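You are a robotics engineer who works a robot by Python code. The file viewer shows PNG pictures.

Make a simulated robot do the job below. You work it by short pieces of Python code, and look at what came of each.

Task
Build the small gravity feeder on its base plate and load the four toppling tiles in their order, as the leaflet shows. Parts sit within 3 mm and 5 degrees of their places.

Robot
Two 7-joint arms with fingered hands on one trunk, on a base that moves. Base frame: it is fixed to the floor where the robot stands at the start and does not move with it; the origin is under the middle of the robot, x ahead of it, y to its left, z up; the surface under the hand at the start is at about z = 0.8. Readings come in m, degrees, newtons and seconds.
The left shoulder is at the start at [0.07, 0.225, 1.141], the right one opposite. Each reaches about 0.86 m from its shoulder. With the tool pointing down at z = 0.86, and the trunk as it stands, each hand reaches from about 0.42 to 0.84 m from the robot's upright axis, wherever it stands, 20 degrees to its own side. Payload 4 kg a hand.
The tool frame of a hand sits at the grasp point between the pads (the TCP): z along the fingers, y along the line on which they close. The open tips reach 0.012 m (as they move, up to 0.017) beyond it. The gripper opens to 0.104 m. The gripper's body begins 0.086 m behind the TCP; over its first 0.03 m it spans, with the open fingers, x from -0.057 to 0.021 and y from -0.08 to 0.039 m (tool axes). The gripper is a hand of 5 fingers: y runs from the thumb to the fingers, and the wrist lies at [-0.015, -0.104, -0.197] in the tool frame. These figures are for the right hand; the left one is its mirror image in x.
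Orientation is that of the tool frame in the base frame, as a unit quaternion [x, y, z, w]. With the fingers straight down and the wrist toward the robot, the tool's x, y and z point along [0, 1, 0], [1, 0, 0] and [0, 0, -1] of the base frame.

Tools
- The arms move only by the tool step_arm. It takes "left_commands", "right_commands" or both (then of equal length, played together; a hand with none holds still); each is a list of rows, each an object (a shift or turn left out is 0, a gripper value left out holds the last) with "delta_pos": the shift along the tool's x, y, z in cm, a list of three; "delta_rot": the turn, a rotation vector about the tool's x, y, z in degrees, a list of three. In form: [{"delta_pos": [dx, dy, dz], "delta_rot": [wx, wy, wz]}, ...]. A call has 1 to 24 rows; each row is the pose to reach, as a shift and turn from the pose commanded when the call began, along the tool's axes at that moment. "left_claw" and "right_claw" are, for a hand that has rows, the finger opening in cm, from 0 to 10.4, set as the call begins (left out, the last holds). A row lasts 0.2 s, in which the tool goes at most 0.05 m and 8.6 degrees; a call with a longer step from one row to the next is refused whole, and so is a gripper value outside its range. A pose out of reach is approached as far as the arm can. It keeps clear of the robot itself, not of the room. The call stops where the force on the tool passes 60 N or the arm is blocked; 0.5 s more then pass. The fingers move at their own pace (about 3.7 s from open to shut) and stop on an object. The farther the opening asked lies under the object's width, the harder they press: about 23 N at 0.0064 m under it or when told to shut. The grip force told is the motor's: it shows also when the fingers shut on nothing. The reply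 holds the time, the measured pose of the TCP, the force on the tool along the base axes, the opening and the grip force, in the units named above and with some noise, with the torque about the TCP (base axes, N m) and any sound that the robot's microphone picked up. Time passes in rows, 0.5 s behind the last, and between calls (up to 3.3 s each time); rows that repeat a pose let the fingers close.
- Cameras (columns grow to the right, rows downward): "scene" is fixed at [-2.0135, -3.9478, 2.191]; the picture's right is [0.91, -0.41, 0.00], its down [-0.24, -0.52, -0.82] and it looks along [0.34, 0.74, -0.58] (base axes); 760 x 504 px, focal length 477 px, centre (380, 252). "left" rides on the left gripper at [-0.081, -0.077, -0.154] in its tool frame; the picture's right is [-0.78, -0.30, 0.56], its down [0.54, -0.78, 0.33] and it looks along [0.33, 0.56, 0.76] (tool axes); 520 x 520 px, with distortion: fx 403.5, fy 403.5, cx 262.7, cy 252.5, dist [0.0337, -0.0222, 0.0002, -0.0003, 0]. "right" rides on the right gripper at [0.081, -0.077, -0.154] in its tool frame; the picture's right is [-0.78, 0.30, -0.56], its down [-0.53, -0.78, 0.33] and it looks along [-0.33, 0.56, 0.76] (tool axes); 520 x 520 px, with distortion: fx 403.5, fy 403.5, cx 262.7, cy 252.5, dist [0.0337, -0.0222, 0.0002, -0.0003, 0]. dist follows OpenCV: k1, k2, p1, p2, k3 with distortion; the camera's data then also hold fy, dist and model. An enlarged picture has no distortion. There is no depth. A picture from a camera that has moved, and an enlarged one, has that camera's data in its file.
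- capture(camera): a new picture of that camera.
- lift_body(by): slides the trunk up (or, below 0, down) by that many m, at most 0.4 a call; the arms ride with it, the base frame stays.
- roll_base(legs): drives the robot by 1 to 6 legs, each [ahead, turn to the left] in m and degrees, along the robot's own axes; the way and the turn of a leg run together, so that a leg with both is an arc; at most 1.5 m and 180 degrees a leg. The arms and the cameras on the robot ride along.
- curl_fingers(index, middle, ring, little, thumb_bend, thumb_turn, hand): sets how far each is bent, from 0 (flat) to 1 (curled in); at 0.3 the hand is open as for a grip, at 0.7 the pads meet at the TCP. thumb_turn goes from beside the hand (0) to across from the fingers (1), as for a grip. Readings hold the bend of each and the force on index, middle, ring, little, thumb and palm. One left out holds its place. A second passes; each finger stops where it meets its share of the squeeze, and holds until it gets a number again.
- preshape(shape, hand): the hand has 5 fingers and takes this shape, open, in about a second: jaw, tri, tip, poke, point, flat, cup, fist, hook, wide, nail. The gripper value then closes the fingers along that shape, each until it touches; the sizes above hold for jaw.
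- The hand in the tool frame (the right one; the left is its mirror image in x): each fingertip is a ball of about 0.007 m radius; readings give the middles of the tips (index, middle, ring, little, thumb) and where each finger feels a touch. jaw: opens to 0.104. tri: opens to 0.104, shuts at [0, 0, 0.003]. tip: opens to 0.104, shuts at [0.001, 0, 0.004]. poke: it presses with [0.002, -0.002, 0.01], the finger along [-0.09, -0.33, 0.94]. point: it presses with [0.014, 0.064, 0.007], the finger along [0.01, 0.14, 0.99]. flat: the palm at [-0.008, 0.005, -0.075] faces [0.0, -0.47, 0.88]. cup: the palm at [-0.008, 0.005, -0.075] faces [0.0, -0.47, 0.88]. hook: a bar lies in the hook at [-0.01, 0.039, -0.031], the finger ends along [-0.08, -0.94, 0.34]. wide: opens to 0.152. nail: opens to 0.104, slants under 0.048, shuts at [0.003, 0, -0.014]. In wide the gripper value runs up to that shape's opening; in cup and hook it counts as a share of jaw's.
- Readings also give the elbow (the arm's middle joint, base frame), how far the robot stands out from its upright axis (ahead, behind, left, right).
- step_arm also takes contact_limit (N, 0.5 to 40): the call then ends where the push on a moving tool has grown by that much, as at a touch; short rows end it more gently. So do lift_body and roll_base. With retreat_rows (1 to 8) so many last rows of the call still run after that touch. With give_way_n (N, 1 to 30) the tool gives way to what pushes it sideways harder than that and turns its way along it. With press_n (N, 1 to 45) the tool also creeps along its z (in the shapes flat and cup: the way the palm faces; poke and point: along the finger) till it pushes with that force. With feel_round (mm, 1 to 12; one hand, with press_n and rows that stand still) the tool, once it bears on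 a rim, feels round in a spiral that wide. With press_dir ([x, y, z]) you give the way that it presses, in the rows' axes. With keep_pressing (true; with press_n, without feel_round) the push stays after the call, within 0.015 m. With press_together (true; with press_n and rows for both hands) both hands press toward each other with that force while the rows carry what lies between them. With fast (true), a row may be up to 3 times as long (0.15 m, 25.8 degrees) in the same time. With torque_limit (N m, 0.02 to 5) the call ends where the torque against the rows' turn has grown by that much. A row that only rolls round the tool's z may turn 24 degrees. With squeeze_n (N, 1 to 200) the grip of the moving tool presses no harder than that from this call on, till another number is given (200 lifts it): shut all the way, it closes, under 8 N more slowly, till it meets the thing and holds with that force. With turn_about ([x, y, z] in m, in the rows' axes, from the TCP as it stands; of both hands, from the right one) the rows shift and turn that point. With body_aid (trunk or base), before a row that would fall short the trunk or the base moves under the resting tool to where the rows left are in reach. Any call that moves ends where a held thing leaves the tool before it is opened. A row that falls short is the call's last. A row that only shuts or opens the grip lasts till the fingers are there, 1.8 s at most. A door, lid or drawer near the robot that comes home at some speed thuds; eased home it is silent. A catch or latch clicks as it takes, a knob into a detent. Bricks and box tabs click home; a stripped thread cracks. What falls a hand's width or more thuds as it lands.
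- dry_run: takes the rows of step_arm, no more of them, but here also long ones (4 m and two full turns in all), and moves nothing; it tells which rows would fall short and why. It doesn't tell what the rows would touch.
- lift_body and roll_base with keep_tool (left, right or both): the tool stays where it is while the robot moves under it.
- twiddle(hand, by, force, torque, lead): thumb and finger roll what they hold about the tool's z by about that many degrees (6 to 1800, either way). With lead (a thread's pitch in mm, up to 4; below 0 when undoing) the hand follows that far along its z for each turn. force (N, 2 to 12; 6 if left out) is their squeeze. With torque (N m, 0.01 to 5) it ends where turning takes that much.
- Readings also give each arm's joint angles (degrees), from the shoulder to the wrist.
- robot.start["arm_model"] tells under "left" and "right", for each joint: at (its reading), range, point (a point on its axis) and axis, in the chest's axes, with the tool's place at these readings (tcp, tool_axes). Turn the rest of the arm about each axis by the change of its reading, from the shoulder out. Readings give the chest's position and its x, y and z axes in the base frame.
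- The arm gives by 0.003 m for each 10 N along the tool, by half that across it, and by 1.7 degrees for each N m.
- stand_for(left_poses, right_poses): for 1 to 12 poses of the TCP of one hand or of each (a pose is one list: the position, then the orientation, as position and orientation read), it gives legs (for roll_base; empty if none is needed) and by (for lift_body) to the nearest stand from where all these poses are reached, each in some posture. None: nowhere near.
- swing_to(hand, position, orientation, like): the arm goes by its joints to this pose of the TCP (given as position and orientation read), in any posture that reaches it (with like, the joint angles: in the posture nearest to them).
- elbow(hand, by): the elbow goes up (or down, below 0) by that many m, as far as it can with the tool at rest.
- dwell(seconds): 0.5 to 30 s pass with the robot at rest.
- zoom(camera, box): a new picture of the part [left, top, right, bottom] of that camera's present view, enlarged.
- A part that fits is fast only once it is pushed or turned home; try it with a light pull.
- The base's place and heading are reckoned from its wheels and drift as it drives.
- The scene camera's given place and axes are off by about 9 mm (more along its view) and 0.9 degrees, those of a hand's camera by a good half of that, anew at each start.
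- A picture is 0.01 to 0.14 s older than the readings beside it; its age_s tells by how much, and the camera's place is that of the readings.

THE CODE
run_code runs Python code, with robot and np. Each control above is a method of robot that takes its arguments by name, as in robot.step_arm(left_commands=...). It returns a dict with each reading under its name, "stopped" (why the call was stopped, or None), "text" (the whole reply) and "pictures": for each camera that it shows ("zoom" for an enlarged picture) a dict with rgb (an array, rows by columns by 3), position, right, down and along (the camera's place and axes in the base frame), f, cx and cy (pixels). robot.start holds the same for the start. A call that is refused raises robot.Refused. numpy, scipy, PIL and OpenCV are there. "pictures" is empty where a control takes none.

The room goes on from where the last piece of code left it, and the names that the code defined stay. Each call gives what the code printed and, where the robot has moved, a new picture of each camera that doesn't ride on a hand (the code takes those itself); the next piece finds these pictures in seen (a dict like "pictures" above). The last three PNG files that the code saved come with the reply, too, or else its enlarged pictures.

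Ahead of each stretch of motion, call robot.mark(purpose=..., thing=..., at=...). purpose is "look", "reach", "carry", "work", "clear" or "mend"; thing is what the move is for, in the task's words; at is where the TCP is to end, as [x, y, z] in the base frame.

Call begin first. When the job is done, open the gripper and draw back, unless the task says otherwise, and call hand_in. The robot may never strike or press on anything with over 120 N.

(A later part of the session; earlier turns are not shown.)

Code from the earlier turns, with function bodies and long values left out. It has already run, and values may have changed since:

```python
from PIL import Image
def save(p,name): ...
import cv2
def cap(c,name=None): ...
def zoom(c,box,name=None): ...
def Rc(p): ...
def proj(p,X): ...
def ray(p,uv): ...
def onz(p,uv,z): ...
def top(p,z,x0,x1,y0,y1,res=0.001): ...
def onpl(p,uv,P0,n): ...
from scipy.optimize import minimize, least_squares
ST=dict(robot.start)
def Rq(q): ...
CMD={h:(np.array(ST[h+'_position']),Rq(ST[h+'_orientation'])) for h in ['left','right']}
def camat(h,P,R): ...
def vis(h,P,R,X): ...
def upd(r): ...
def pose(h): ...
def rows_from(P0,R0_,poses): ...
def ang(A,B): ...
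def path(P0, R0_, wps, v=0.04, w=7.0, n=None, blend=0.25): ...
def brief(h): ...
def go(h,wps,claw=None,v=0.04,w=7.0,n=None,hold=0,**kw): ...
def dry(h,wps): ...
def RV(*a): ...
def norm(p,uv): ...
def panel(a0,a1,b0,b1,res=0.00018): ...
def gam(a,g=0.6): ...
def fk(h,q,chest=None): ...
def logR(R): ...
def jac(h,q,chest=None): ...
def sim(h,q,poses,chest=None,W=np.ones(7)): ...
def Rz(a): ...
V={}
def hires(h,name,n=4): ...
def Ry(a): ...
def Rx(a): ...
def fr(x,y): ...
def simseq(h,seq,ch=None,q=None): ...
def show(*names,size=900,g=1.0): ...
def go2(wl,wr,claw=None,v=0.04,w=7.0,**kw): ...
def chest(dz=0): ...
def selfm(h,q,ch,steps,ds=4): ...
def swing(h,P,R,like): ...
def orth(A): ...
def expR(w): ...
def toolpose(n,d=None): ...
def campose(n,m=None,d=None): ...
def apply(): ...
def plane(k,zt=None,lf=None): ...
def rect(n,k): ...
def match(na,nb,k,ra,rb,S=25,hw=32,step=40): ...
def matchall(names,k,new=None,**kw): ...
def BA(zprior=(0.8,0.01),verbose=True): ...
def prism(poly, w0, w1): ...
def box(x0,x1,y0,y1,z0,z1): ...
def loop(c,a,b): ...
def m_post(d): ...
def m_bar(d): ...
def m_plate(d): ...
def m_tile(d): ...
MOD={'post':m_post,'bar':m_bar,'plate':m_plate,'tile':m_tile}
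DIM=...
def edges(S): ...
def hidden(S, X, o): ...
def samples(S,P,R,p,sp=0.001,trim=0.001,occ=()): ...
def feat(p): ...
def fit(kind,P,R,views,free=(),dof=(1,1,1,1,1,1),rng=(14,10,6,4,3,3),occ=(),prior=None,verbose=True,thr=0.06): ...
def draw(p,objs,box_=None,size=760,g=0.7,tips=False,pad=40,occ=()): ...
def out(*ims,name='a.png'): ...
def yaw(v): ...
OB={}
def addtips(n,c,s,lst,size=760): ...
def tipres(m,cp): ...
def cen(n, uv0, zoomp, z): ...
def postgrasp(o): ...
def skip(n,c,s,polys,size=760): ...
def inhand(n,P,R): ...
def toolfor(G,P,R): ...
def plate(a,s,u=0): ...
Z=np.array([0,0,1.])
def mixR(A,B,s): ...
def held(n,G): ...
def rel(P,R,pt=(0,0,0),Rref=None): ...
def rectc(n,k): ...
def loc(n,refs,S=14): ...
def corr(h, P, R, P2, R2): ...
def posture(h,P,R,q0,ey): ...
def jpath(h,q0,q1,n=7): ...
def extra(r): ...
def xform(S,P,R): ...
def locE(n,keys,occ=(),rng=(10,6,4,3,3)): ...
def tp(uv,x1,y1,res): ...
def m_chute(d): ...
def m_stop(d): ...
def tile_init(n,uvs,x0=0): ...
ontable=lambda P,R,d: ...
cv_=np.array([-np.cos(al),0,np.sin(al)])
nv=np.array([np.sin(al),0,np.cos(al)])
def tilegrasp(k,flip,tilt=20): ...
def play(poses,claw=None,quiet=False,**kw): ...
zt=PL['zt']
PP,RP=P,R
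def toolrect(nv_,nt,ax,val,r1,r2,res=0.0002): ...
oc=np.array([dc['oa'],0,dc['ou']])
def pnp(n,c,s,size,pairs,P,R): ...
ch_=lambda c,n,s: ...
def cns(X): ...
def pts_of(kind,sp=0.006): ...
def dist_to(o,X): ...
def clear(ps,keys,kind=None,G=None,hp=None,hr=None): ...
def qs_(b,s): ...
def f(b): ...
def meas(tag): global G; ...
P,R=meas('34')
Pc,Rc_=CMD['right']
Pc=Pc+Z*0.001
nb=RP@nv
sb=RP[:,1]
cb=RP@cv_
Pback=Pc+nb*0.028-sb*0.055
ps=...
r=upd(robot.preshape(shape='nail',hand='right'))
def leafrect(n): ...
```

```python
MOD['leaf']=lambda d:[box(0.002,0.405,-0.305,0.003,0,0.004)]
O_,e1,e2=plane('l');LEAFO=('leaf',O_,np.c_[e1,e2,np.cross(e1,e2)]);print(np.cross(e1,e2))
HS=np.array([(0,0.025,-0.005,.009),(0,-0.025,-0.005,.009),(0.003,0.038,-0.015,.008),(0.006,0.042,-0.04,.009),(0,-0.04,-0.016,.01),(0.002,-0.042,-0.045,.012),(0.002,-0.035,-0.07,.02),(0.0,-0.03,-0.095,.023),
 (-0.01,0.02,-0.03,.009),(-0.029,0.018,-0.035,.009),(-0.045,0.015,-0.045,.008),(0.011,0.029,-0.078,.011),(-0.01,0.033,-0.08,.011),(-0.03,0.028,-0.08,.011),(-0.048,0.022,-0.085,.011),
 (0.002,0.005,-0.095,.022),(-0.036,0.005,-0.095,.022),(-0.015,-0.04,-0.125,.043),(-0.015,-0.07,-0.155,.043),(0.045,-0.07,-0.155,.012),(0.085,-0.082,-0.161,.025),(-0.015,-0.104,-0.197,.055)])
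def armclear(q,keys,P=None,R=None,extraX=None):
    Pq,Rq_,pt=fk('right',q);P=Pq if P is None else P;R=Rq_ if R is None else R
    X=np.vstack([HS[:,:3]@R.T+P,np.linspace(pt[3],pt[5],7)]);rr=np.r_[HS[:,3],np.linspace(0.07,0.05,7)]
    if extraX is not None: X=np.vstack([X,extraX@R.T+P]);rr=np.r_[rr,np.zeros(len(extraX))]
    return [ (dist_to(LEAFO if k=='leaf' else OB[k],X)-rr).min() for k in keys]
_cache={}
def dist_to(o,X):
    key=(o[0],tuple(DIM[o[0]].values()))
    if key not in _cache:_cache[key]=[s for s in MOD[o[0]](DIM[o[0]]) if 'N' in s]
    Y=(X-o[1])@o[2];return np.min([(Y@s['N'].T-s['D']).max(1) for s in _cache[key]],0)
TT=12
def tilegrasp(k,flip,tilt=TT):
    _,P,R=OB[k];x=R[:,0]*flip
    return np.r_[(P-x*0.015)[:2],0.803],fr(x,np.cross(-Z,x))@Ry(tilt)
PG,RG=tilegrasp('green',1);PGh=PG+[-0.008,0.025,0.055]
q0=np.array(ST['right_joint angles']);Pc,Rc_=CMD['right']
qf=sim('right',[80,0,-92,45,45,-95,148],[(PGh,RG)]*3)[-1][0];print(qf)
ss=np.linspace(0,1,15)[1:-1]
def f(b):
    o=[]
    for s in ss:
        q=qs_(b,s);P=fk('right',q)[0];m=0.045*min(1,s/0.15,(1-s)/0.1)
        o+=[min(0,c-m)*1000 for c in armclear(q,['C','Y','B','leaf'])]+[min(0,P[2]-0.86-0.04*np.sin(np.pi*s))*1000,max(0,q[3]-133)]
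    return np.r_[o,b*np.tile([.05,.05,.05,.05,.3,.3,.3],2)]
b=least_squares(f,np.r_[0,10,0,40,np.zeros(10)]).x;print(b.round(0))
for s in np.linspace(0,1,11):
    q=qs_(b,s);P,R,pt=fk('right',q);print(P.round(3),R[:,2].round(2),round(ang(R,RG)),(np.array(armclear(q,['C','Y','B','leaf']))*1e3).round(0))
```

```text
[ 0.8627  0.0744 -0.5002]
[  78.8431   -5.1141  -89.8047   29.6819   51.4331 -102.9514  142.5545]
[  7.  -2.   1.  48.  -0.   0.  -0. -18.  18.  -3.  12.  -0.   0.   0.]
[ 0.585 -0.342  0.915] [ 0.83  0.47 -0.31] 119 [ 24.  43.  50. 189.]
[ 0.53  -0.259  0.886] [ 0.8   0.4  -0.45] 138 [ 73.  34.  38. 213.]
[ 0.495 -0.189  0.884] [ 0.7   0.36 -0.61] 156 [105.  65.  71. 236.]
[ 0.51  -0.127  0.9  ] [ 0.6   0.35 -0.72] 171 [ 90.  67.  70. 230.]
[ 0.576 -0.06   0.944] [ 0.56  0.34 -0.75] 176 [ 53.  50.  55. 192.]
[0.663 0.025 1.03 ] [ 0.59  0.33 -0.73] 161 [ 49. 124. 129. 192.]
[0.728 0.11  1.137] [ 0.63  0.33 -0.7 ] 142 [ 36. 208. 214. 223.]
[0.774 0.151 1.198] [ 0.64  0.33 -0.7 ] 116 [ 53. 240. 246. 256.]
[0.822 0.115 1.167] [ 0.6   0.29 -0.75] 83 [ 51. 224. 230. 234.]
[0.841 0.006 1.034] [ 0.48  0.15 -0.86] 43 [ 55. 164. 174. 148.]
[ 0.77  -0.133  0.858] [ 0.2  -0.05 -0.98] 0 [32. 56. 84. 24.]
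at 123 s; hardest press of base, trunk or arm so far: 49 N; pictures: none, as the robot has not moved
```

```python
PLT=5
def chp(c,n,s=0): return OB['C'][1]+OB['C'][2]@(oc+cv_*c+nv*n+[0,s,0])
RT=RP@fr(-nv,[0,1,0])@Ry(TT+PLT);PT=chp(0.012,0.04)
def checkpath(wr,v=0.04,w=7.5,q=None,start=None,extraX=None,keys=('C','Y','B','leaf'),every=2):
    start=CMD['right'] if start is None else start
    ps=path(*start,wr,v,w);o=sim('right',ST['right_joint angles'] if q is None else q,ps)
    for i,(p_,x) in enumerate(zip(ps,o)):
        if i%every==0 or i==len(ps)-1: print('  ',i,p_[0].round(3),x[0].round(0),round(x[2],4),(np.array(armclear(x[0],keys,*p_,extraX))*1e3).round(0))
    return o[-1][0]
wrG=[(np.array([0.53,-0.335,0.93]),mixR(Rc_,RG,0.15)),(np.array([0.50,-0.28,0.95]),mixR(Rc_,RG,0.45)),(np.array([0.52,-0.17,0.95]),mixR(Rc_,RG,0.8)),(np.array([0.64,-0.115,0.92]),RG),(PGh,RG)]
q=checkpath(wrG)
F1=lambda R:(np.array([0.51,-0.25,0.93]),R)
seq=[('G',PG,RG),('w',np.array([0.64,-0.115,0.92]),RG),('F',)+F1(mixR(RG,RT,0.5)),('T',PT,RT)]
for k,fl in[('orange',-1),('white',-1),('purple',1)]:
    g=tilegrasp(k,fl);seq+=[('F',)+F1(mixR(g[1],RT,0.5)),(k,)+g,('F',)+F1(mixR(g[1],RT,0.5)),('T',PT,RT)]
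qT=simseq('right',seq,q=q)
print((np.array(armclear(qT,['C','Y','B','leaf'],PT,RT))*1e3).round(0),((dist_to(OB['C'],HS[:,:3]@RT.T+PT)-HS[:,3])*1e3).round(0))
```

```text
0 [ 0.58  -0.34   0.917] [  94.   87. -114.  104.  -37.   47.  -11.] 0.0 [ 28.  44.  49. 195.]
   2 [ 0.54  -0.336  0.928] [  98.   92. -111.  111.  -53.   56.   -3.] 0.0 [ 63.  57.  60. 233.]
   4 [ 0.52  -0.317  0.937] [ 101.   89. -108.  117.  -64.   65.    4.] 0.0 [ 76.  41.  47. 251.]
   6 [ 0.508 -0.294  0.945] [ 103.   83. -106.  122.  -72.   74.   10.] 0.0 [ 83.  44.  52. 263.]
   8 [ 0.503 -0.265  0.95 ] [ 105.   73. -106.  124.  -77.   82.   16.] 0.0 [ 84.  45.  54. 267.]
   10 [ 0.51  -0.226  0.95 ] [ 106.   58. -106.  123.  -80.   88.   20.] 0.0 [ 62.  34.  44. 258.]
   12 [ 0.517 -0.187  0.95 ] [ 106.   43. -107.  120.  -81.   94.   22.] 0.0 [ 47.  63.  69. 249.]
   14 [ 0.559 -0.152  0.94 ] [ 105.   27. -110.  107.  -83.  100.   15.] 0.0 [ 40.  39.  42. 205.]
   16 [ 0.629 -0.12   0.923] [ 102.   12. -114.   86.  -89.  104.   -0.] 0.0 [ 26.  67.  72. 134.]
   18 [ 0.7   -0.123  0.892] [  96.    5. -117.   65.  -94.  101.  -14.] 0.0 [24. 57. 79. 72.]
   20 [ 0.762 -0.132  0.862] [  88.   -5. -119.   36.  -97.   96.  -31.] 0.0 [27. 57. 88. 29.]
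   21 [ 0.77  -0.133  0.858] [  86.   -7. -120.   30.  -97.   95.  -34.] 0.0 [39. 56. 95. 24.]
   G [  77.  -12. -122.   11.  -99.   89.  -43.] el [ 0.469 -0.14   1.079] wr [ 0.751 -0.043  0.993] err 0.0 0.0 el ymax -0.14 min|J6| 89
   w [ 101.    9. -115.   82.  -90.  105.   -3.] el [ 0.485 -0.263  1.215] wr [0.612 0.    1.11 ] err 0.0 0.0 el ymax -0.17 min|J6| 90
   F [ 116.   36. -130.  135. -115.   99.  -35.] el [ 0.413 -0.41   1.271] wr [ 0.426 -0.145  1.109] err 0.0 0.0 el ymax -0.267 min|J6| 99
   T [ 120.   55. -147.  110. -137.   50. -114.] el [ 0.338 -0.492  1.246] wr [ 0.536 -0.328  1.072] err 0.0 0.0 el ymax -0.413 min|J6| 50
   F [ 126.   61. -140.  142. -135.   68.  -88.] el [ 0.306 -0.509  1.25 ] wr [ 0.402 -0.241  1.126] err 0.0 0.0 el ymax -0.494 min|J6| 51
   orange [  87.   -0. -118.   97. -138.   72.  -50.] el [ 0.489 -0.207  1.135] wr [0.461 0.068 0.993] err 0.0 0.0 el ymax -0.207 min|J6| 68
   F [ 126.   61. -140.  142. -135.   68.  -88.] el [ 0.307 -0.509  1.252] wr [ 0.402 -0.241  1.126] err 0.0 0.0 el ymax -0.214 min|J6| 68
   T [ 120.   55. -147.  110. -137.   50. -114.] el [ 0.338 -0.492  1.246] wr [ 0.536 -0.328  1.072] err 0.0 0.0 el ymax -0.492 min|J6| 50
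   F [ 131.   66. -144.  141. -131.   57. -106.] el [ 0.281 -0.522  1.246] wr [ 0.41  -0.265  1.129] err 0.0 0.0 el ymax -0.494 min|J6| 51
   white [ 103.   68. -143.  127. -157.   28.  -94.] el [ 0.293 -0.529  1.176] wr [ 0.421 -0.313  0.993] err 0.0 0.0 el ymax -0.524 min|J6| 28
   F [ 132.   65. -145.  141. -131.   57. -106.] el [ 0.282 -0.521  1.25 ] wr [ 0.41  -0.265  1.129] err 0.0 0.0 el ymax -0.521 min|J6| 30
   T [ 120.   55. -147.  110. -137.   50. -114.] el [ 0.338 -0.492  1.246] wr [ 0.536 -0.328  1.072] err 0.0 0.0 el ymax -0.492 min|J6| 50
   F [ 115.   45. -129.  140. -126.   95.  -51.] el [ 0.385 -0.45   1.254] wr [ 0.41  -0.173  1.115] err 0.0 0.0 el ymax -0.45 min|J6| 52
   purple [  85.   17. -117.  111. -119.  102.    0.] el [ 0.479 -0.306  1.127] wr [ 0.455 -0.027  0.993] err 0.0 0.0 el ymax -0.306 min|J6| 95
   F [ 115.   45. -129.  140. -126.   95.  -51.] el [ 0.385 -0.45   1.254] wr [ 0.41  -0.173  1.115] err 0.0 0.0 el ymax -0.311 min|J6| 95
   T [ 120.   56. -146.  110. -137.   51. -115.] el [ 0.337 -0.494  1.243] wr [ 0.536 -0.328  1.072] err 0.0 0.0 el ymax -0.454 min|J6| 51
[14. 35. 40. 99.] [14. 14. 15. 19. 16. 21. 20. 27. 31. 51. 70. 23. 44. 63. 81. 26. 62. 30. 38. 42. 41. 39.]
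at 123 s; hardest press of base, trunk or arm so far: 49 N; pictures: none, as the robot has not moved
```

```python
TT=17
PG,RG=tilegrasp('green',1,TT);PGh=PG+[-0.006,0.018,0.04]
wrG=[(np.array([0.53,-0.335,0.93]),mixR(Rc_,RG,0.15)),(np.array([0.495,-0.28,0.95]),mixR(Rc_,RG,0.45)),(np.array([0.515,-0.16,0.95]),mixR(Rc_,RG,0.8)),(np.array([0.635,-0.10,0.915]),RG),(PGh,RG)]
q=checkpath(wrG,every=3);rr=dry('right',wrG+[(PG,RG)])
if 'every row is in reach' in rr['text']:
    r=go('right',wrG,v=0.04,w=7.5,claw=3.2);extra(r);print(r['right_fingertips'],r['right_bend'])
    hires('right','R36');hires('left','L36');loc('R36',['R28','L9','L14','L18']);loc('L36',['L22'])
    u=proj(V['L36'],PGh)
    out(draw('R36',[OB['green']],box_=(1040,1200,840),tips=True),draw('L36',[OB['green']],box_=(u[0],u[1],300)))
```

```text
0 [ 0.58  -0.34   0.917] [  94.   87. -114.  104.  -37.   47.  -11.] 0.0 [ 28.  44.  49. 194.]
   3 [ 0.526 -0.329  0.932] [  99.   92. -110.  115.  -60.   60.    2.] 0.0 [ 74.  56.  63. 246.]
   6 [ 0.505 -0.296  0.944] [ 103.   85. -106.  124.  -74.   73.   12.] 0.0 [ 87.  48.  52. 266.]
   9 [ 0.5   -0.248  0.95 ] [ 105.   68. -105.  128.  -82.   84.   22.] 0.0 [ 86.  46.  56. 268.]
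   12 [ 0.511 -0.186  0.95 ] [ 106.   44. -107.  124.  -83.   93.   28.] 0.0 [ 57.  67.  71. 254.]
   15 [ 0.574 -0.131  0.933] [ 104.   21. -111.  104.  -87.  102.   18.] 0.0 [ 41.  61.  64. 188.]
   18 [ 0.673 -0.111  0.895] [  98.    6. -117.   75.  -95.  102.   -3.] 0.0 [26. 73. 80. 96.]
   21 [ 0.764 -0.138  0.847] [  88.   -3. -121.   42. -100.   93.  -23.] 0.0 [17. 53. 84. 22.]
   22 [ 0.772 -0.14   0.843] [  86.   -4. -121.   37. -100.   92.  -26.] 0.0 [24. 51. 84. 18.]
every row is in reach
right fingertips at the last pose, as now bent (base frame): [[0.764, -0.213, 0.801], [0.757, -0.151, 0.844], [0.74, -0.142, 0.851], [0.727, -0.138, 0.854], [0.793, -0.103, 0.802]]
right t 128.2 P [ 0.7714 -0.1397  0.8433] q [0.981, -0.126, 0.144, 0.019] F [-0.2, 0.0, -0.6] T [-0.02, 0.0, -0.03] w 0.033 g 0.0 ff [0.1, 0.1, 0.0, 0.1, 0.0, 0.0] J [86.5, -3.7, -120.1, 37.7, -101.0, 92.8, -26.1] stop None
   off mm [-1.1  0.3  0.3] deg [ 0.02  0.3  -0.11] elbow [0.4873, -0.1911, 1.1289]
[]
[[0.0023, 0.0224, -0.0138], [-0.0092, -0.0041, -0.0479], [-0.0246, -0.007, -0.0569], [-0.037, -0.0082, -0.0619], [0.0022, -0.0241, -0.0158]] [0.7, 0.93, 0.95, 0.96, 0.5, 1.0]
R36  L18l:17 med 0.95 dev [ 1.2 -1.6  0.3 -1.1 -0.7 -1.4]
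L36  L22t:77 L22l:121 med 0.29 dev [ 0.6 -1.3  0.5  1.3  0.2  0. ]
at 128 s; hardest press of base, trunk or arm so far: 49 N; pictures: scene, a.png
```

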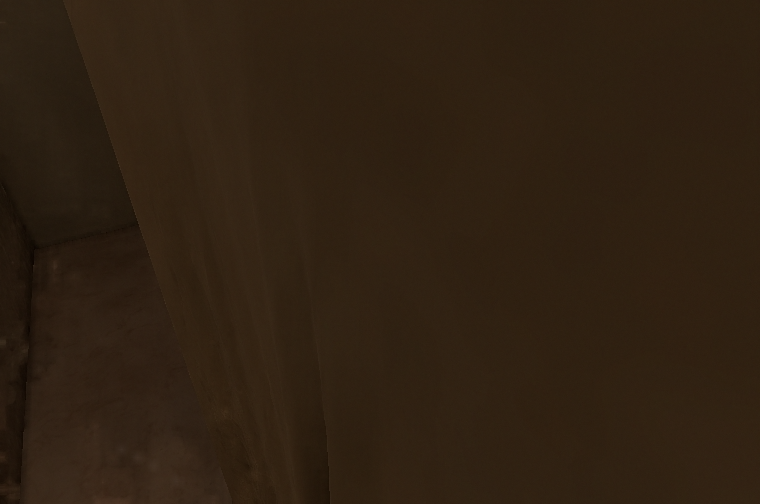

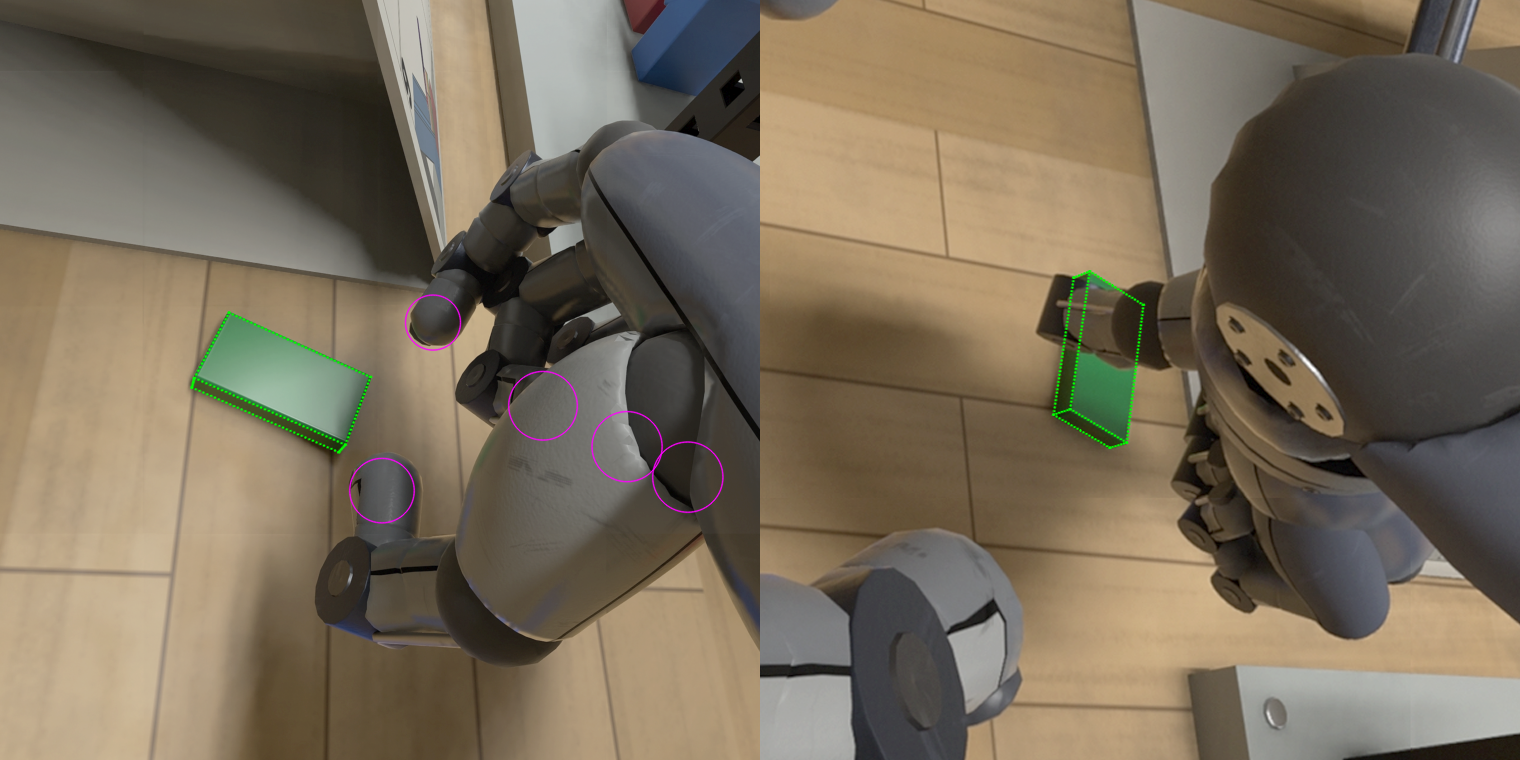

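```python
hires('right','R36');loc('R36',['R28','L9','L14','L18','L35'])
out(toolrect('R36','R36','x',0.0105,(-0.06,0.06),(-0.07,0.01),0.00016),toolrect('R36','R36','x',0.0025,(-0.06,0.06),(-0.07,0.01),0.00016))
z=zoom('right',[225,240,335,390]);Image.fromarray(gam(z['rgb'],0.6)).save('b.png')
```

```text
R36  L18l:26 L35l:23 med 1.51 dev [ 1.4 -0.8  0.9 -0.4 -0.8 -1.6]
at 128 s; hardest press of base, trunk or arm so far: 49 N; pictures: a.png, b.png
```

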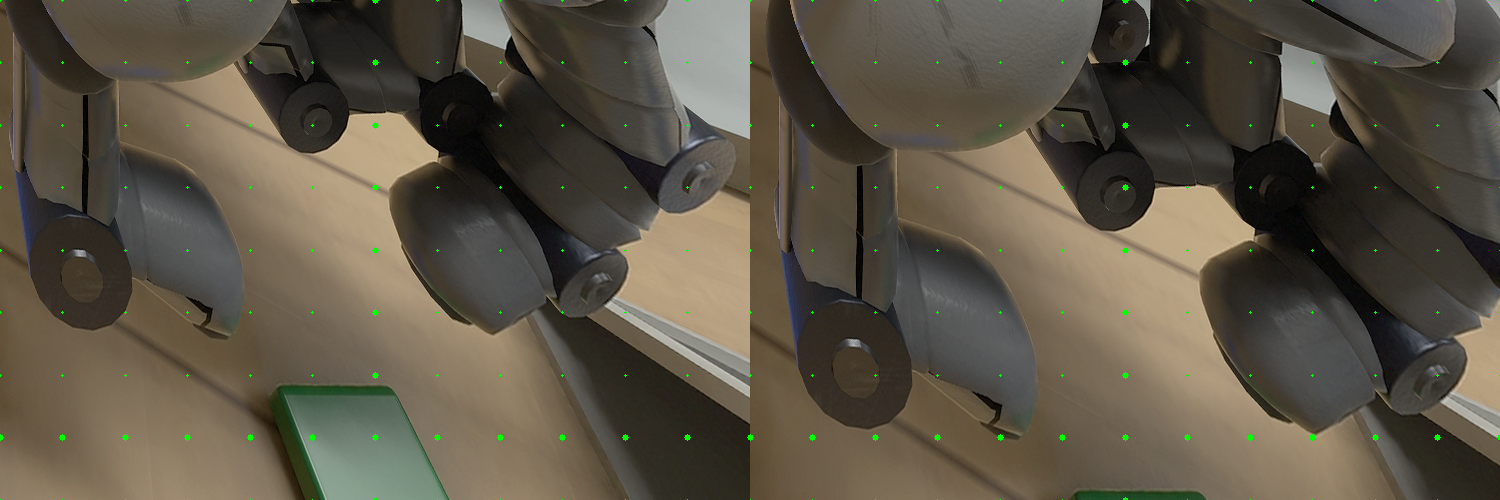

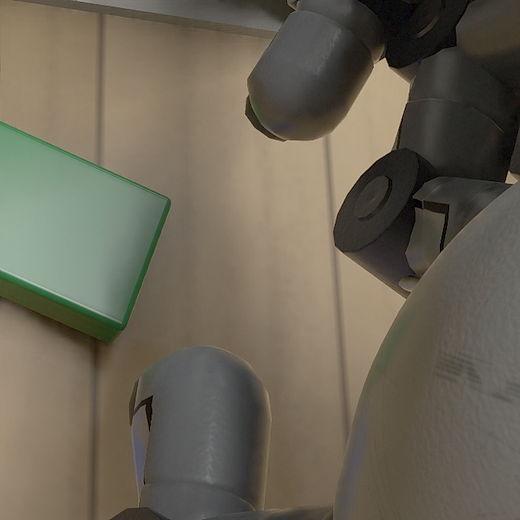

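```python
def tipview(nv_,nt,i,s=0.016,size=380):
    Pt,Rt=toolpose(nt);X=Pt+Rt@V[nt]['tips'][i];p=V[nv_];u=proj(p,X);d=(X-p['position'])@p['along'];h=s*p['f']/d;k=size/(2*h)
    im=draw(nv_,[],box_=(u[0],u[1],h),size=size,g=0.55)
    cv2.circle(im,(size//2,size//2),int(k*p['f']*0.007/d),(255,0,255),1,cv2.LINE_AA)
    for j,c in enumerate([(255,0,0),(0,255,0),(0,0,255)]):
        e=(proj(p,X+Rt[:,j]*0.01)-u)*k+size/2;cv2.line(im,(size//2,size//2),tuple(int(a) for a in e),c,1,cv2.LINE_AA)
    return im
for n in['L12','R12']:loc(n,['L6','R3'] if n[0]=='L' else ['R5','R6'])
loc('R16',['R5','R6'])
Image.fromarray(np.vstack([np.hstack([tipview('R12','L12',4),tipview('R12','L12',1),tipview('R6','L6',4),tipview('R16','L16',0)]),np.hstack([tipview('R5','R5',4),tipview('R36','R36',4),tipview('R36','R36',0),tipview('L36','R36',4)])])).save('a.png')
def cyl(c,r,h): return np.array([(c[0]+x,c[1]+r*np.cos(a),c[2]+r*np.sin(a)) for x in np.linspace(-h,h,5) for a in np.linspace(0,2*np.pi,16,endpoint=False)])
def fing(tip,dip,pip,mcp):
    return np.vstack([cyl(c,0.0075,0.008) for a,b_ in[(tip,dip),(dip,pip),(pip,mcp)] for c in np.linspace(a,b_,5)])
FN=fing((0.0023,0.0224,-0.0138),(0.003,0.036,-0.024),(0.005,0.052,-0.042),(0.011,0.029,-0.078))
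def nailpose(k,flip,tilt,dyaw=0,off=0,end=0.008,h=0.0085,mid=np.array([0.0023,-0.0008,-0.0148]),roll=0):
    _,P,R=OB[k];x=R[:,0]*flip;Rt=Rz(dyaw)@fr(x,np.cross(-Z,x))@Ry(tilt)@Rx(roll)
    return np.r_[(P-x*(0.024-end))[:2],zt+h]-Rt@(mid+[0,off,0]),Rt
for tilt in(10,17,25,32):
    print(tilt,[(dy,round(1e3*dist_to(LEAFO,FN@g[1].T+g[0]).min(),1)) for dy in(0,-8,-15,-22) for g in[nailpose('green',1,tilt,dy,0.002,0.007)]])
```

```text
L12  L6t:28 R3t:24 L6l:172 R3l:124 med 0.4 dev [ 0.2 -1.5  0.  -1.3 -0.   1. ]
R12  R5t:43 R6t:26 R5l:53 R6l:53 med 0.23 dev [-0.7  0.3 -0.5  1.7  0.2  1.3]
R16  R5t:42 R6t:39 R5l:54 R6l:53 med 0.26 dev [-0.8 -0.  -0.5 -0.9 -1.   1. ]
10 [(0, np.float64(-2.0)), (-8, np.float64(-1.5)), (-15, np.float64(-1.4)), (-22, np.float64(2.9))]
17 [(0, np.float64(-1.9)), (-8, np.float64(-1.4)), (-15, np.float64(0.2)), (-22, np.float64(4.7))]
25 [(0, np.float64(-2.0)), (-8, np.float64(-1.3)), (-15, np.float64(2.6)), (-22, np.float64(6.6))]
32 [(0, np.float64(-1.8)), (-8, np.float64(0.0)), (-15, np.float64(4.2)), (-22, np.float64(8.2))]
at 128 s; hardest press of base, trunk or arm so far: 49 N; pictures: a.png
```

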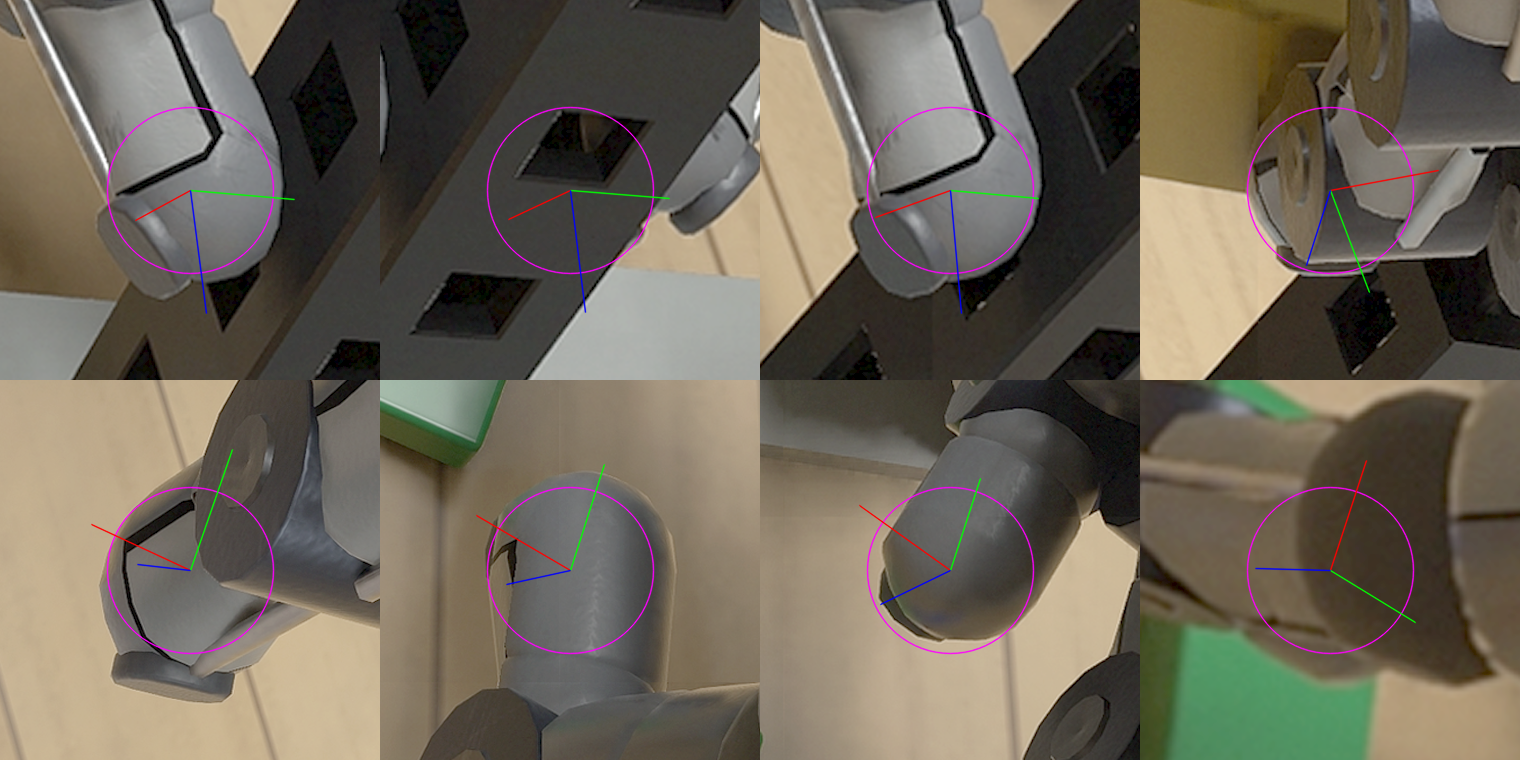

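```python
FT=fing((0.001,0.024,0.0035),(0.003,0.031,-0.011),(0.005,0.038,-0.036),(0.011,0.029,-0.078))
MIDT=np.array([0.001,-0.0005,0.0033])
for tilt in(10,12,14):
    g=nailpose('green',1,tilt,0,0,0.008,mid=MIDT);print(tilt,round(1e3*dist_to(LEAFO,FT@g[1].T+g[0]).min(),1));simseq('right',[('g',)+g])
TT=13
PG,RG=nailpose('green',1,TT,mid=MIDT)
Pc,Rc_=CMD['right']
r=go('right',[(Pc+[-0.008,0.018,0.005],Rc_)],v=0.02,claw=4.0)
r=upd(robot.preshape(shape='tip',hand='right'));extra(r);print(r['right_fingertips'],r['right_finger forces'])
Pc,Rc_=CMD['right'];PGh=PG+[0,0.004,0.016]
ps=[(Pc,Rc_)]*3+path(Pc,Rc_,[(PGh,RG)],n=9)
r=play({'right':ps},{'right':3.3});extra(r);print(r['right_fingertips'],r['right_bend'])
hires('right','R37');loc('R37',['R36','L18','L35'])
P,R,_=fit('tile',*OB['green'][1:],['R37'],dof=(1,1,0,0,0,1),rng=(12,8,6,4,3,3));print((P-OB['green'][1])*1e3,yaw(R[:,0]))
out(draw('R37',[OB['green']],box_=(1040,1250,500),tips=True,size=500),toolrect('R37','R37','x',0.0105,(-0.06,0.06),(-0.065,0.015),0.00016)[:500])
```

```text
10 1.5
   g [  78.  -13. -120.   10. -100.   91.  -46.] el [ 0.469 -0.138  1.082] wr [ 0.755 -0.044  1.004] err 0.0001 0.0 el ymax -0.138 min|J6| 91
12 2.0
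   g [  80.   -8. -120.   22. -100.   91.  -38.] el [ 0.478 -0.165  1.096] wr [ 0.748 -0.043  1.002] err 0.0 0.0 el ymax -0.165 min|J6| 91
14 2.5
   g [  82.   -6. -120.   28. -101.   90.  -33.] el [ 0.482 -0.176  1.102] wr [ 0.742 -0.041  1.   ] err 0.0 0.0 el ymax -0.176 min|J6| 90
right t 129.1 P [ 0.7635 -0.1234  0.8496] q [0.981, -0.127, 0.145, 0.019] F [0.5, -0.1, -0.5] T [0.0, 0.03, 0.01] w 0.0406 g 0.1 ff [0.0, 0.0, 0.0, 0.0, 0.0, 0.0] J [85.2, -4.0, -113.6, 39.0, -106.7, 96.4, -24.7] stop None
   off mm [-1.  -1.4  1.6] deg [ 0.02  0.18 -0.22] elbow [0.4842, -0.1834, 1.1244]
[]
[[0.0004, 0.0557, 0.0033], [-0.0092, -0.0041, -0.0479], [-0.0246, -0.007, -0.0569], [-0.037, -0.0082, -0.0619], [0.0012, -0.0579, 0.0009]] [0.0, 0.0, 0.1, 0.0, 0.1, 0.0]
right t 134.0 P [ 0.7746 -0.1557  0.828 ] q [0.985, -0.128, 0.111, 0.014] F [0.8, -0.3, -0.6] T [0.04, 0.01, -0.01] w 0.0313 g 0.1 ff [0.0, 0.0, 0.1, 0.0, 0.1, 0.0] J [79.6, -3.8, -103.0, 28.6, -116.9, 96.3, -35.6] stop None
   off mm [-1.1 -1.9  0. ] deg [ 0.08  0.13 -0.26] elbow [0.4816, -0.1831, 1.0986]
[]
[[-0.0001, 0.0229, 0.0043], [-0.0092, -0.0041, -0.0479], [-0.0244, -0.0067, -0.0558], [-0.0365, -0.0076, -0.0612], [0.0001, -0.0236, 0.0036]] [0.57, 0.93, 0.95, 0.96, 0.57, 1.0]
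R37 no matches
tile n 195 med 0.49 P [ 0.7923 -0.162   0.8049] {}
[-0.7254 -0.2047  0.    ] -14.47561029532928
at 134 s; hardest press of base, trunk or arm so far: 49 N; pictures: scene, a.png
```

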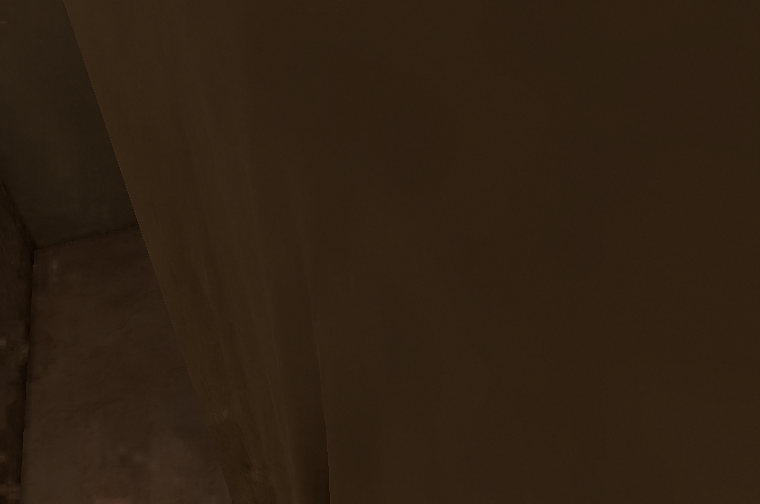

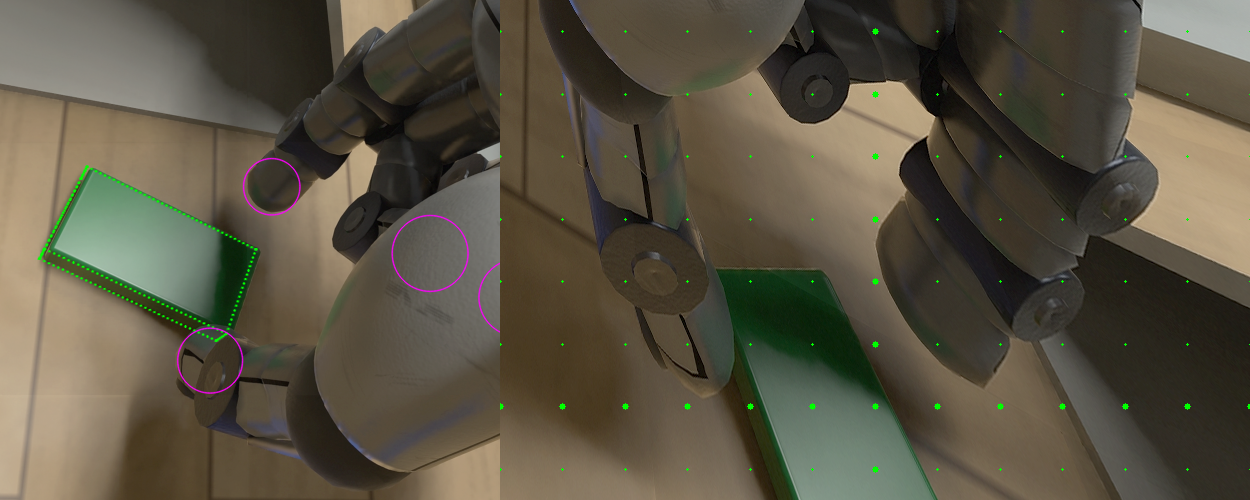

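```python
MIDT=np.array([0.0,-0.0004,0.004])
OB['green']=('tile',P,R)
PG,RG=nailpose('green',1,TT,off=0.0018,mid=MIDT)
Pg=CMD['right'][0]+(PG-toolpose('R37')[0]);Rg=CMD['right'][1]
ps=[(Pg+Z*z,Rg) for z in(0.012,0.007,0.003,0.001,-0.0005,-0.002,-0.003)]
r=play({'right':ps},contact_limit=2.5);extra(r)
def tipinfo():
    P,R=pose('right');print('tips',[(P+R@ST['right_fingertips'][i]).round(4) for i in(0,4)],[ST['right_fingertips'][i] for i in(0,4)],'touch',ST.get('right_touch'))
tipinfo();print(PG,Pg)
```

```text
right t 136.2 P [ 0.7773 -0.155   0.8109] q [0.986, -0.128, 0.111, 0.015] F [0.7, 0.0, -0.7] T [0.0, 0.02, -0.01] w 0.0355 g 0.2 ff [0.1, 0.0, 0.0, 0.1, 0.4, 0.0] J [77.6, -6.6, -103.5, 22.5, -117.3, 93.7, -37.7] stop stopped in row 7 (right hand): the force on the tool changed by as much as was asked; the commanded pose now lies on the row's line, as far along as the tool got
   off mm [0. 0. 0.] deg [0. 0. 0.] elbow [0.4766, -0.1698, 1.0852]
["stopped in row 7 (right hand): the force on the tool changed by as much as was asked; the commanded pose now lies on the row's line, as far along as the tool got"]
tips [array([ 0.7726, -0.1782,  0.8086]), array([ 0.7842, -0.1324,  0.8074])] [[0.0008, 0.0236, 0.0026], [0.0001, -0.0236, 0.0036]] touch [None, None, None, None, [-0.0045, -0.0257, 0.0116]]
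[ 0.7763 -0.1564  0.8129] [ 0.7774 -0.1545  0.8129]
at 136 s; hardest press of base, trunk or arm so far: 49 N; pictures: scene
```

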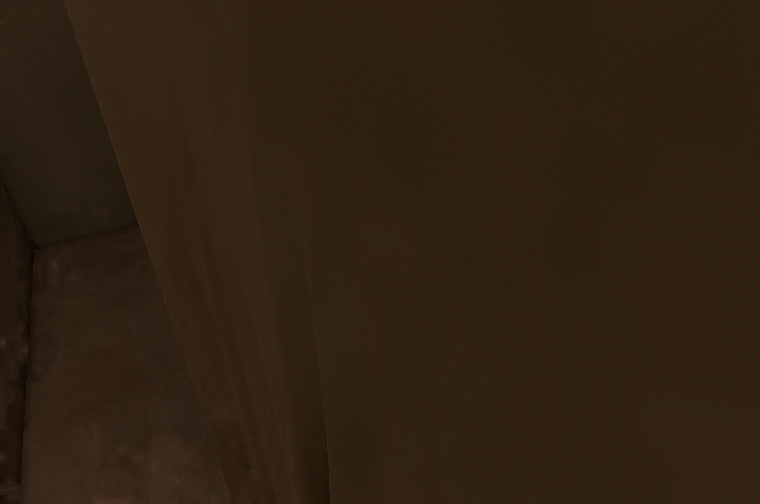

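```python
CMD['right']=(np.r_[Pg[:2],pose('right')[0][2]],Rg);Pc,Rc_=CMD['right']
r=play({'right':[(Pc,Rc_)]*5},{'right':0},squeeze_n=5,press_n=2.5,press_dir=(Rc_.T@-Z).tolist());extra(r);tipinfo()
hires('right','R38');apply()
out(draw('R38',[OB['green']],box_=(1000,1300,400),tips=True,size=600))
```

```text
right t 138.0 P [ 0.7772 -0.1553  0.8109] q [0.985, -0.128, 0.112, 0.014] F [0.7, -0.4, 3.1] T [0.05, -0.04, 0.04] w 0.0212 g 5.5 ff [4.9, 0.1, 0.0, 0.0, 8.2, 0.0] J [77.6, -6.5, -103.5, 22.4, -117.3, 93.6, -37.7] stop None
   off mm [0. 0. 0.] deg [0. 0. 0.] elbow [0.4766, -0.1698, 1.0852]
[]
tips [array([ 0.7737, -0.1721,  0.8071]), array([ 0.7827, -0.1381,  0.8077])] [[0.0, 0.0172, 0.0039], [0.0002, -0.018, 0.0034]] touch [[-0.0003, 0.0119, 0.0041], None, None, None, [-0.0022, -0.0151, 0.0073]]
at 138 s; hardest press of base, trunk or arm so far: 49 N; pictures: scene, a.png
```

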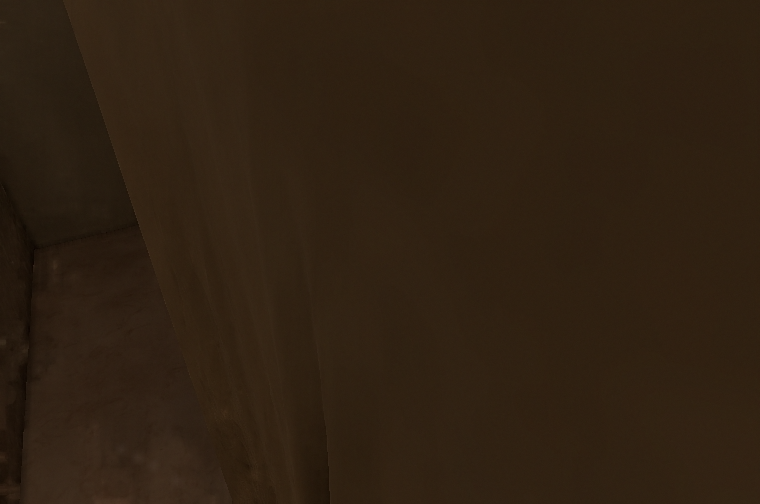

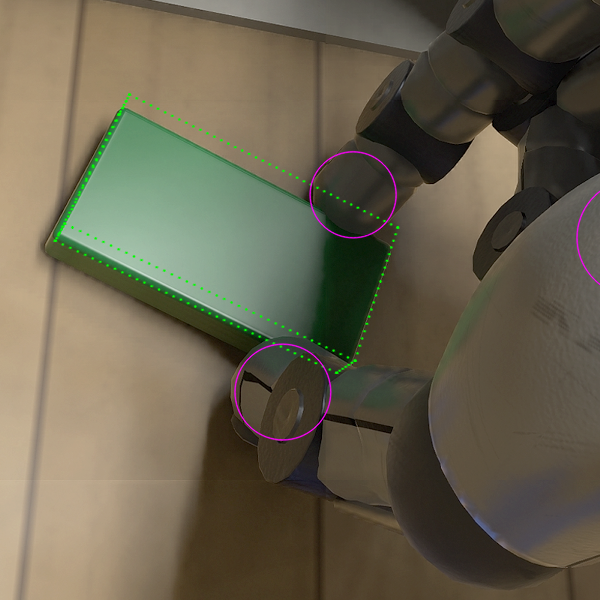

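```python
SKT=skip('R38',(1000,1300),400,[[(600,230),(500,270),(435,350),(425,372),(345,360),(310,335),(270,330),(230,370),(228,430),(270,490),(450,560),(600,560)]],size=600)
P,R,_=fit('tile',OB['green'][1]+[0,0.002,0],OB['green'][2],['R38'],dof=(1,1,1,0,0,1),rng=(12,8,6,4,3,3));G=inhand('R38',P,R)
robot.mark(purpose='carry',thing='green tile',at=chp(0.012,0.04).tolist())
CMD['right']=(np.r_[Pc[:2],pose('right')[0][2]-0.001],Rc_);Pc=CMD['right'][0]
ps=[(Pc+np.array([-0.15*z,0.3*z,z])-np.array([-0.15,0.3,0])*min(z,0.004),Rc_) for z in(0.003,0.009,0.017,0.025,0.032,0.035)]
r=play({'right':ps});extra(r);tipinfo()
hires('right','R39');V['R39']['skip']=SKT;apply()
P,R,_=fit('tile',*held('R39',G),['R39'],rng=(20,14,10,8,6,4,3,3));G2=inhand('R39',P,R);print((G2[0]-G[0])*1e3,np.degrees(logR(G2[1]@G[1].T)))
out(draw('R39',[('tile',P,R)],box_=(1000,1300,400),tips=True,size=600))
```

```text
tile n 161 med 0.37 P [ 0.7923 -0.1603  0.8028] {}
right t 139.6 P [ 0.7716 -0.1462  0.8463] q [0.985, -0.128, 0.112, 0.014] F [0.2, 0.1, -0.3] T [0.0, 0.0, -0.01] w 0.0208 g 4.6 ff [4.3, 0.1, 0.0, 0.0, 4.1, 0.0] J [81.5, -3.0, -102.6, 32.2, -116.1, 98.8, -34.2] stop None
   off mm [-1.1 -1.   1.4] deg [ 0.07  0.02 -0.26] elbow [0.4855, -0.1878, 1.1062]
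[]
tips [array([ 0.7681, -0.163 ,  0.8425]), array([ 0.7771, -0.129 ,  0.8431])] [[0.0, 0.0172, 0.0039], [0.0002, -0.018, 0.0034]] touch [[0.0002, 0.0116, 0.0047], None, None, None, [0.0001, -0.0138, 0.0053]]
tile n 143 med 0.11 P [ 0.7867 -0.15    0.838 ] {}
[-0.3952 -1.1503  0.0934] [ 3.5954 -2.1799  0.092 ]
at 140 s; hardest press of base, trunk or arm so far: 49 N; pictures: scene, a.png
```

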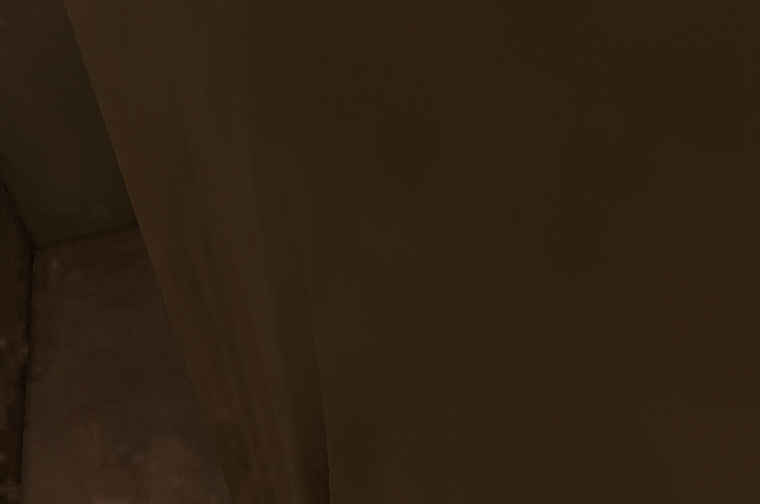

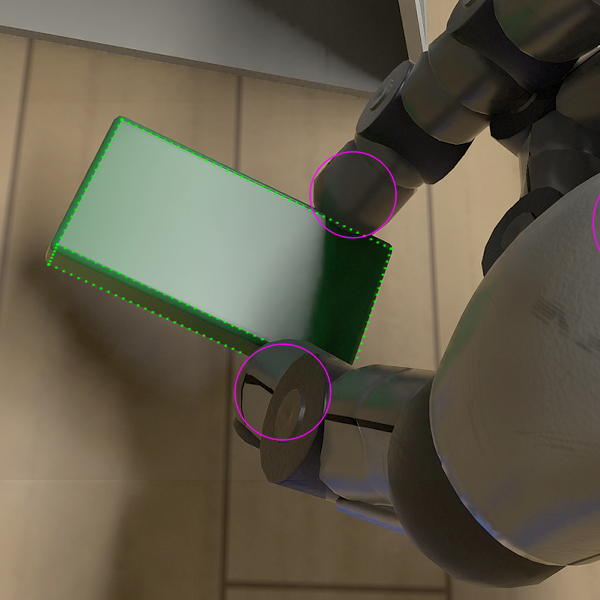

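```python
G=(G2[0]*0.5+G[0]*0.5,mixR(G[1],G2[1],0.5))
RTILE=RP@np.c_[-nv,[0,-1,0],cv_];print(np.linalg.det(RTILE))
TH=0.0075;C0=-0.001
def tile_at(k,dn=0,dc=0): return chp(C0+TH*(k+0.5)+dc,0.024+dn)
Pi,Ri=toolfor(G,tile_at(0,0.023,0.004),RTILE);print(Pi,np.degrees(logR((RP@fr(-nv,[0,1,0])).T@Ri)))
Pc,Rc_=CMD['right']
wr=[(np.array([0.73,-0.115,0.875]),Rc_),(np.array([0.63,-0.095,0.91]),mixR(Rc_,Ri,0.05)),(np.array([0.525,-0.15,0.93]),mixR(Rc_,Ri,0.25)),(np.array([0.512,-0.28,0.93]),mixR(Rc_,Ri,0.52)),(np.array([0.56,-0.40,0.94]),mixR(Rc_,Ri,0.85)),(Pi+nb*0.01+cb*0.018,Ri),(Pi,Ri)]
TX=pts_of('tile',0.02)@G[1].T+G[0]
q=checkpath(wr,extraX=TX,keys=('C','Y','B','S','leaf'));rr=dry('right',wr)
```

```text
1.0
[ 0.6462 -0.3977  0.9016] [-1.608  14.0696 -0.8526]
   0 [ 0.766 -0.14   0.85 ] [  82.   -2. -102.   37. -116.  100.  -32.] 0.0 [ 16.  49.  79. 165.  20.]
   2 [ 0.714 -0.112  0.88 ] [  85.    4. -100.   59. -113.  110.  -19.] 0.0 [ 24.  68.  89. 198.  62.]
   4 [ 0.643 -0.098  0.906] [  90.    9. -102.   81. -105.  115.   -7.] 0.0 [ 19.  89.  94. 219.  96.]
   6 [ 0.576 -0.123  0.92 ] [  96.   16. -107.  102. -100.  115.   -6.] 0.0 [ 44.  70.  74. 204. 150.]
   8 [ 0.524 -0.164  0.93 ] [ 101.   23. -111.  120. -101.  115.  -10.] 0.0 [ 67.  38.  42. 180. 203.]
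   10 [ 0.518 -0.225  0.93 ] [ 105.   34. -117.  130. -112.  111.  -27.] 0.0 [ 58.  22.  25. 129. 212.]
   12 [ 0.514 -0.284  0.93 ] [ 111.   47. -126.  137. -125.  105.  -48.] 0.0 [ 68.  29.  35. 104. 220.]
   14 [ 0.532 -0.33   0.934] [ 118.   58. -133.  136. -135.   94.  -71.] 0.0 [ 47.  30.  37.  78. 212.]
   16 [ 0.55  -0.375  0.938] [ 125.   69. -139.  133. -141.   81.  -97.] 0.0 [ 46.  51.  58.  56. 205.]
   18 [ 0.593 -0.398  0.933] [ 126.   70. -141.  124. -139.   67. -116.] 0.0 [ 23.  62.  73.  32. 171.]
   20 [ 0.646 -0.396  0.911] [ 121.   61. -141.  112. -137.   55. -124.] 0.0 [ 10.  48.  57.  12. 113.]
   21 [ 0.646 -0.398  0.902] [ 119.   61. -141.  111. -138.   54. -123.] 0.0 [  5.  43.  48.   4. 108.]
every row is in reach
right fingertips at the last pose, as now bent (base frame): [[0.662, -0.399, 0.899], [0.64, -0.381, 0.957], [0.638, -0.394, 0.971], [0.638, -0.402, 0.98], [0.627, -0.402, 0.899]]
at 140 s; hardest press of base, trunk or arm so far: 49 N; pictures: scene
```

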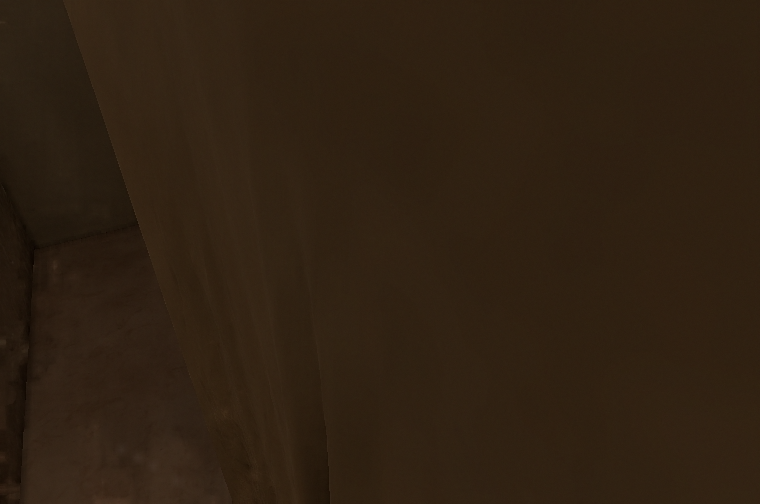

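```python
def runpath(wr,extraX=None,v=0.04,w=7.5,mins=0.014,skip_end=2,claw=None,**kw):
    ps=path(*CMD['right'],wr,v,w);o=sim('right',ST['right_joint angles'],ps)
    C=np.array([armclear(x[0],('C','Y','B','S','leaf'),*p_,extraX) for p_,x in zip(ps,o)])
    Q=np.array([x[0] for x in o]);print(len(ps),'clear',(C.min(1)*1e3).round(0),'\n qmin',Q.min(0).round(0),'qmax',Q.max(0).round(0),'err',round(max(x[2] for x in o),4))
    rr=robot.dry_run(right_commands=rows_from(*CMD['right'],[(np.array(P),R) for P,R in wr]))
    if 'every row is in reach' not in rr['text'] or C[2:len(C)-skip_end].min()<mins: print('NOT RUN',rr['text']);return None
    r=play({'right':ps},None if claw is None else {'right':claw},**kw);extra(r);return r
wr=[(np.array([0.745,-0.095,0.87]),Rc_),(np.array([0.64,-0.055,0.89]),mixR(Rc_,Ri,0.14)),(np.array([0.515,-0.12,0.905]),mixR(Rc_,Ri,0.36)),(np.array([0.50,-0.28,0.915]),mixR(Rc_,Ri,0.58)),(np.array([0.555,-0.41,0.94]),mixR(Rc_,Ri,0.85)),(Pi+nb*0.01+cb*0.018,Ri),(Pi+cb*0.002,Ri)]
r=runpath(wr,TX,mins=0.02)
if r:
    tipinfo();hires('right','R40');V['R40']['skip']=SKT;loc('R40',['R22','R24','R3','L6'])
    out(draw('R40',[('tile',)+held('R40',G),OB['C'],OB['S'],OB['plate']],box_=(1040,1040,1040)),draw('R40',[],box_=(900,1250,380)))
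```

```text
21 clear [20. 28. 26. 27. 34. 42. 45. 62. 69. 49. 31. 34. 39. 35. 41. 48. 55. 29. 18. 10.  5.] 
 qmin [  82.   -4. -146.   34. -142.   53. -122.] qmax [ 132.   76. -101.  139. -104.  115.  -14.] err 0.0
NOT RUN every row is in reach
right fingertips at the last pose, as now bent (base frame): [[0.662, -0.397, 0.901], [0.64, -0.38, 0.959], [0.638, -0.393, 0.972], [0.638, -0.4, 0.982], [0.627, -0.401, 0.901]]
at 140 s; hardest press of base, trunk or arm so far: 49 N; pictures: scene
```

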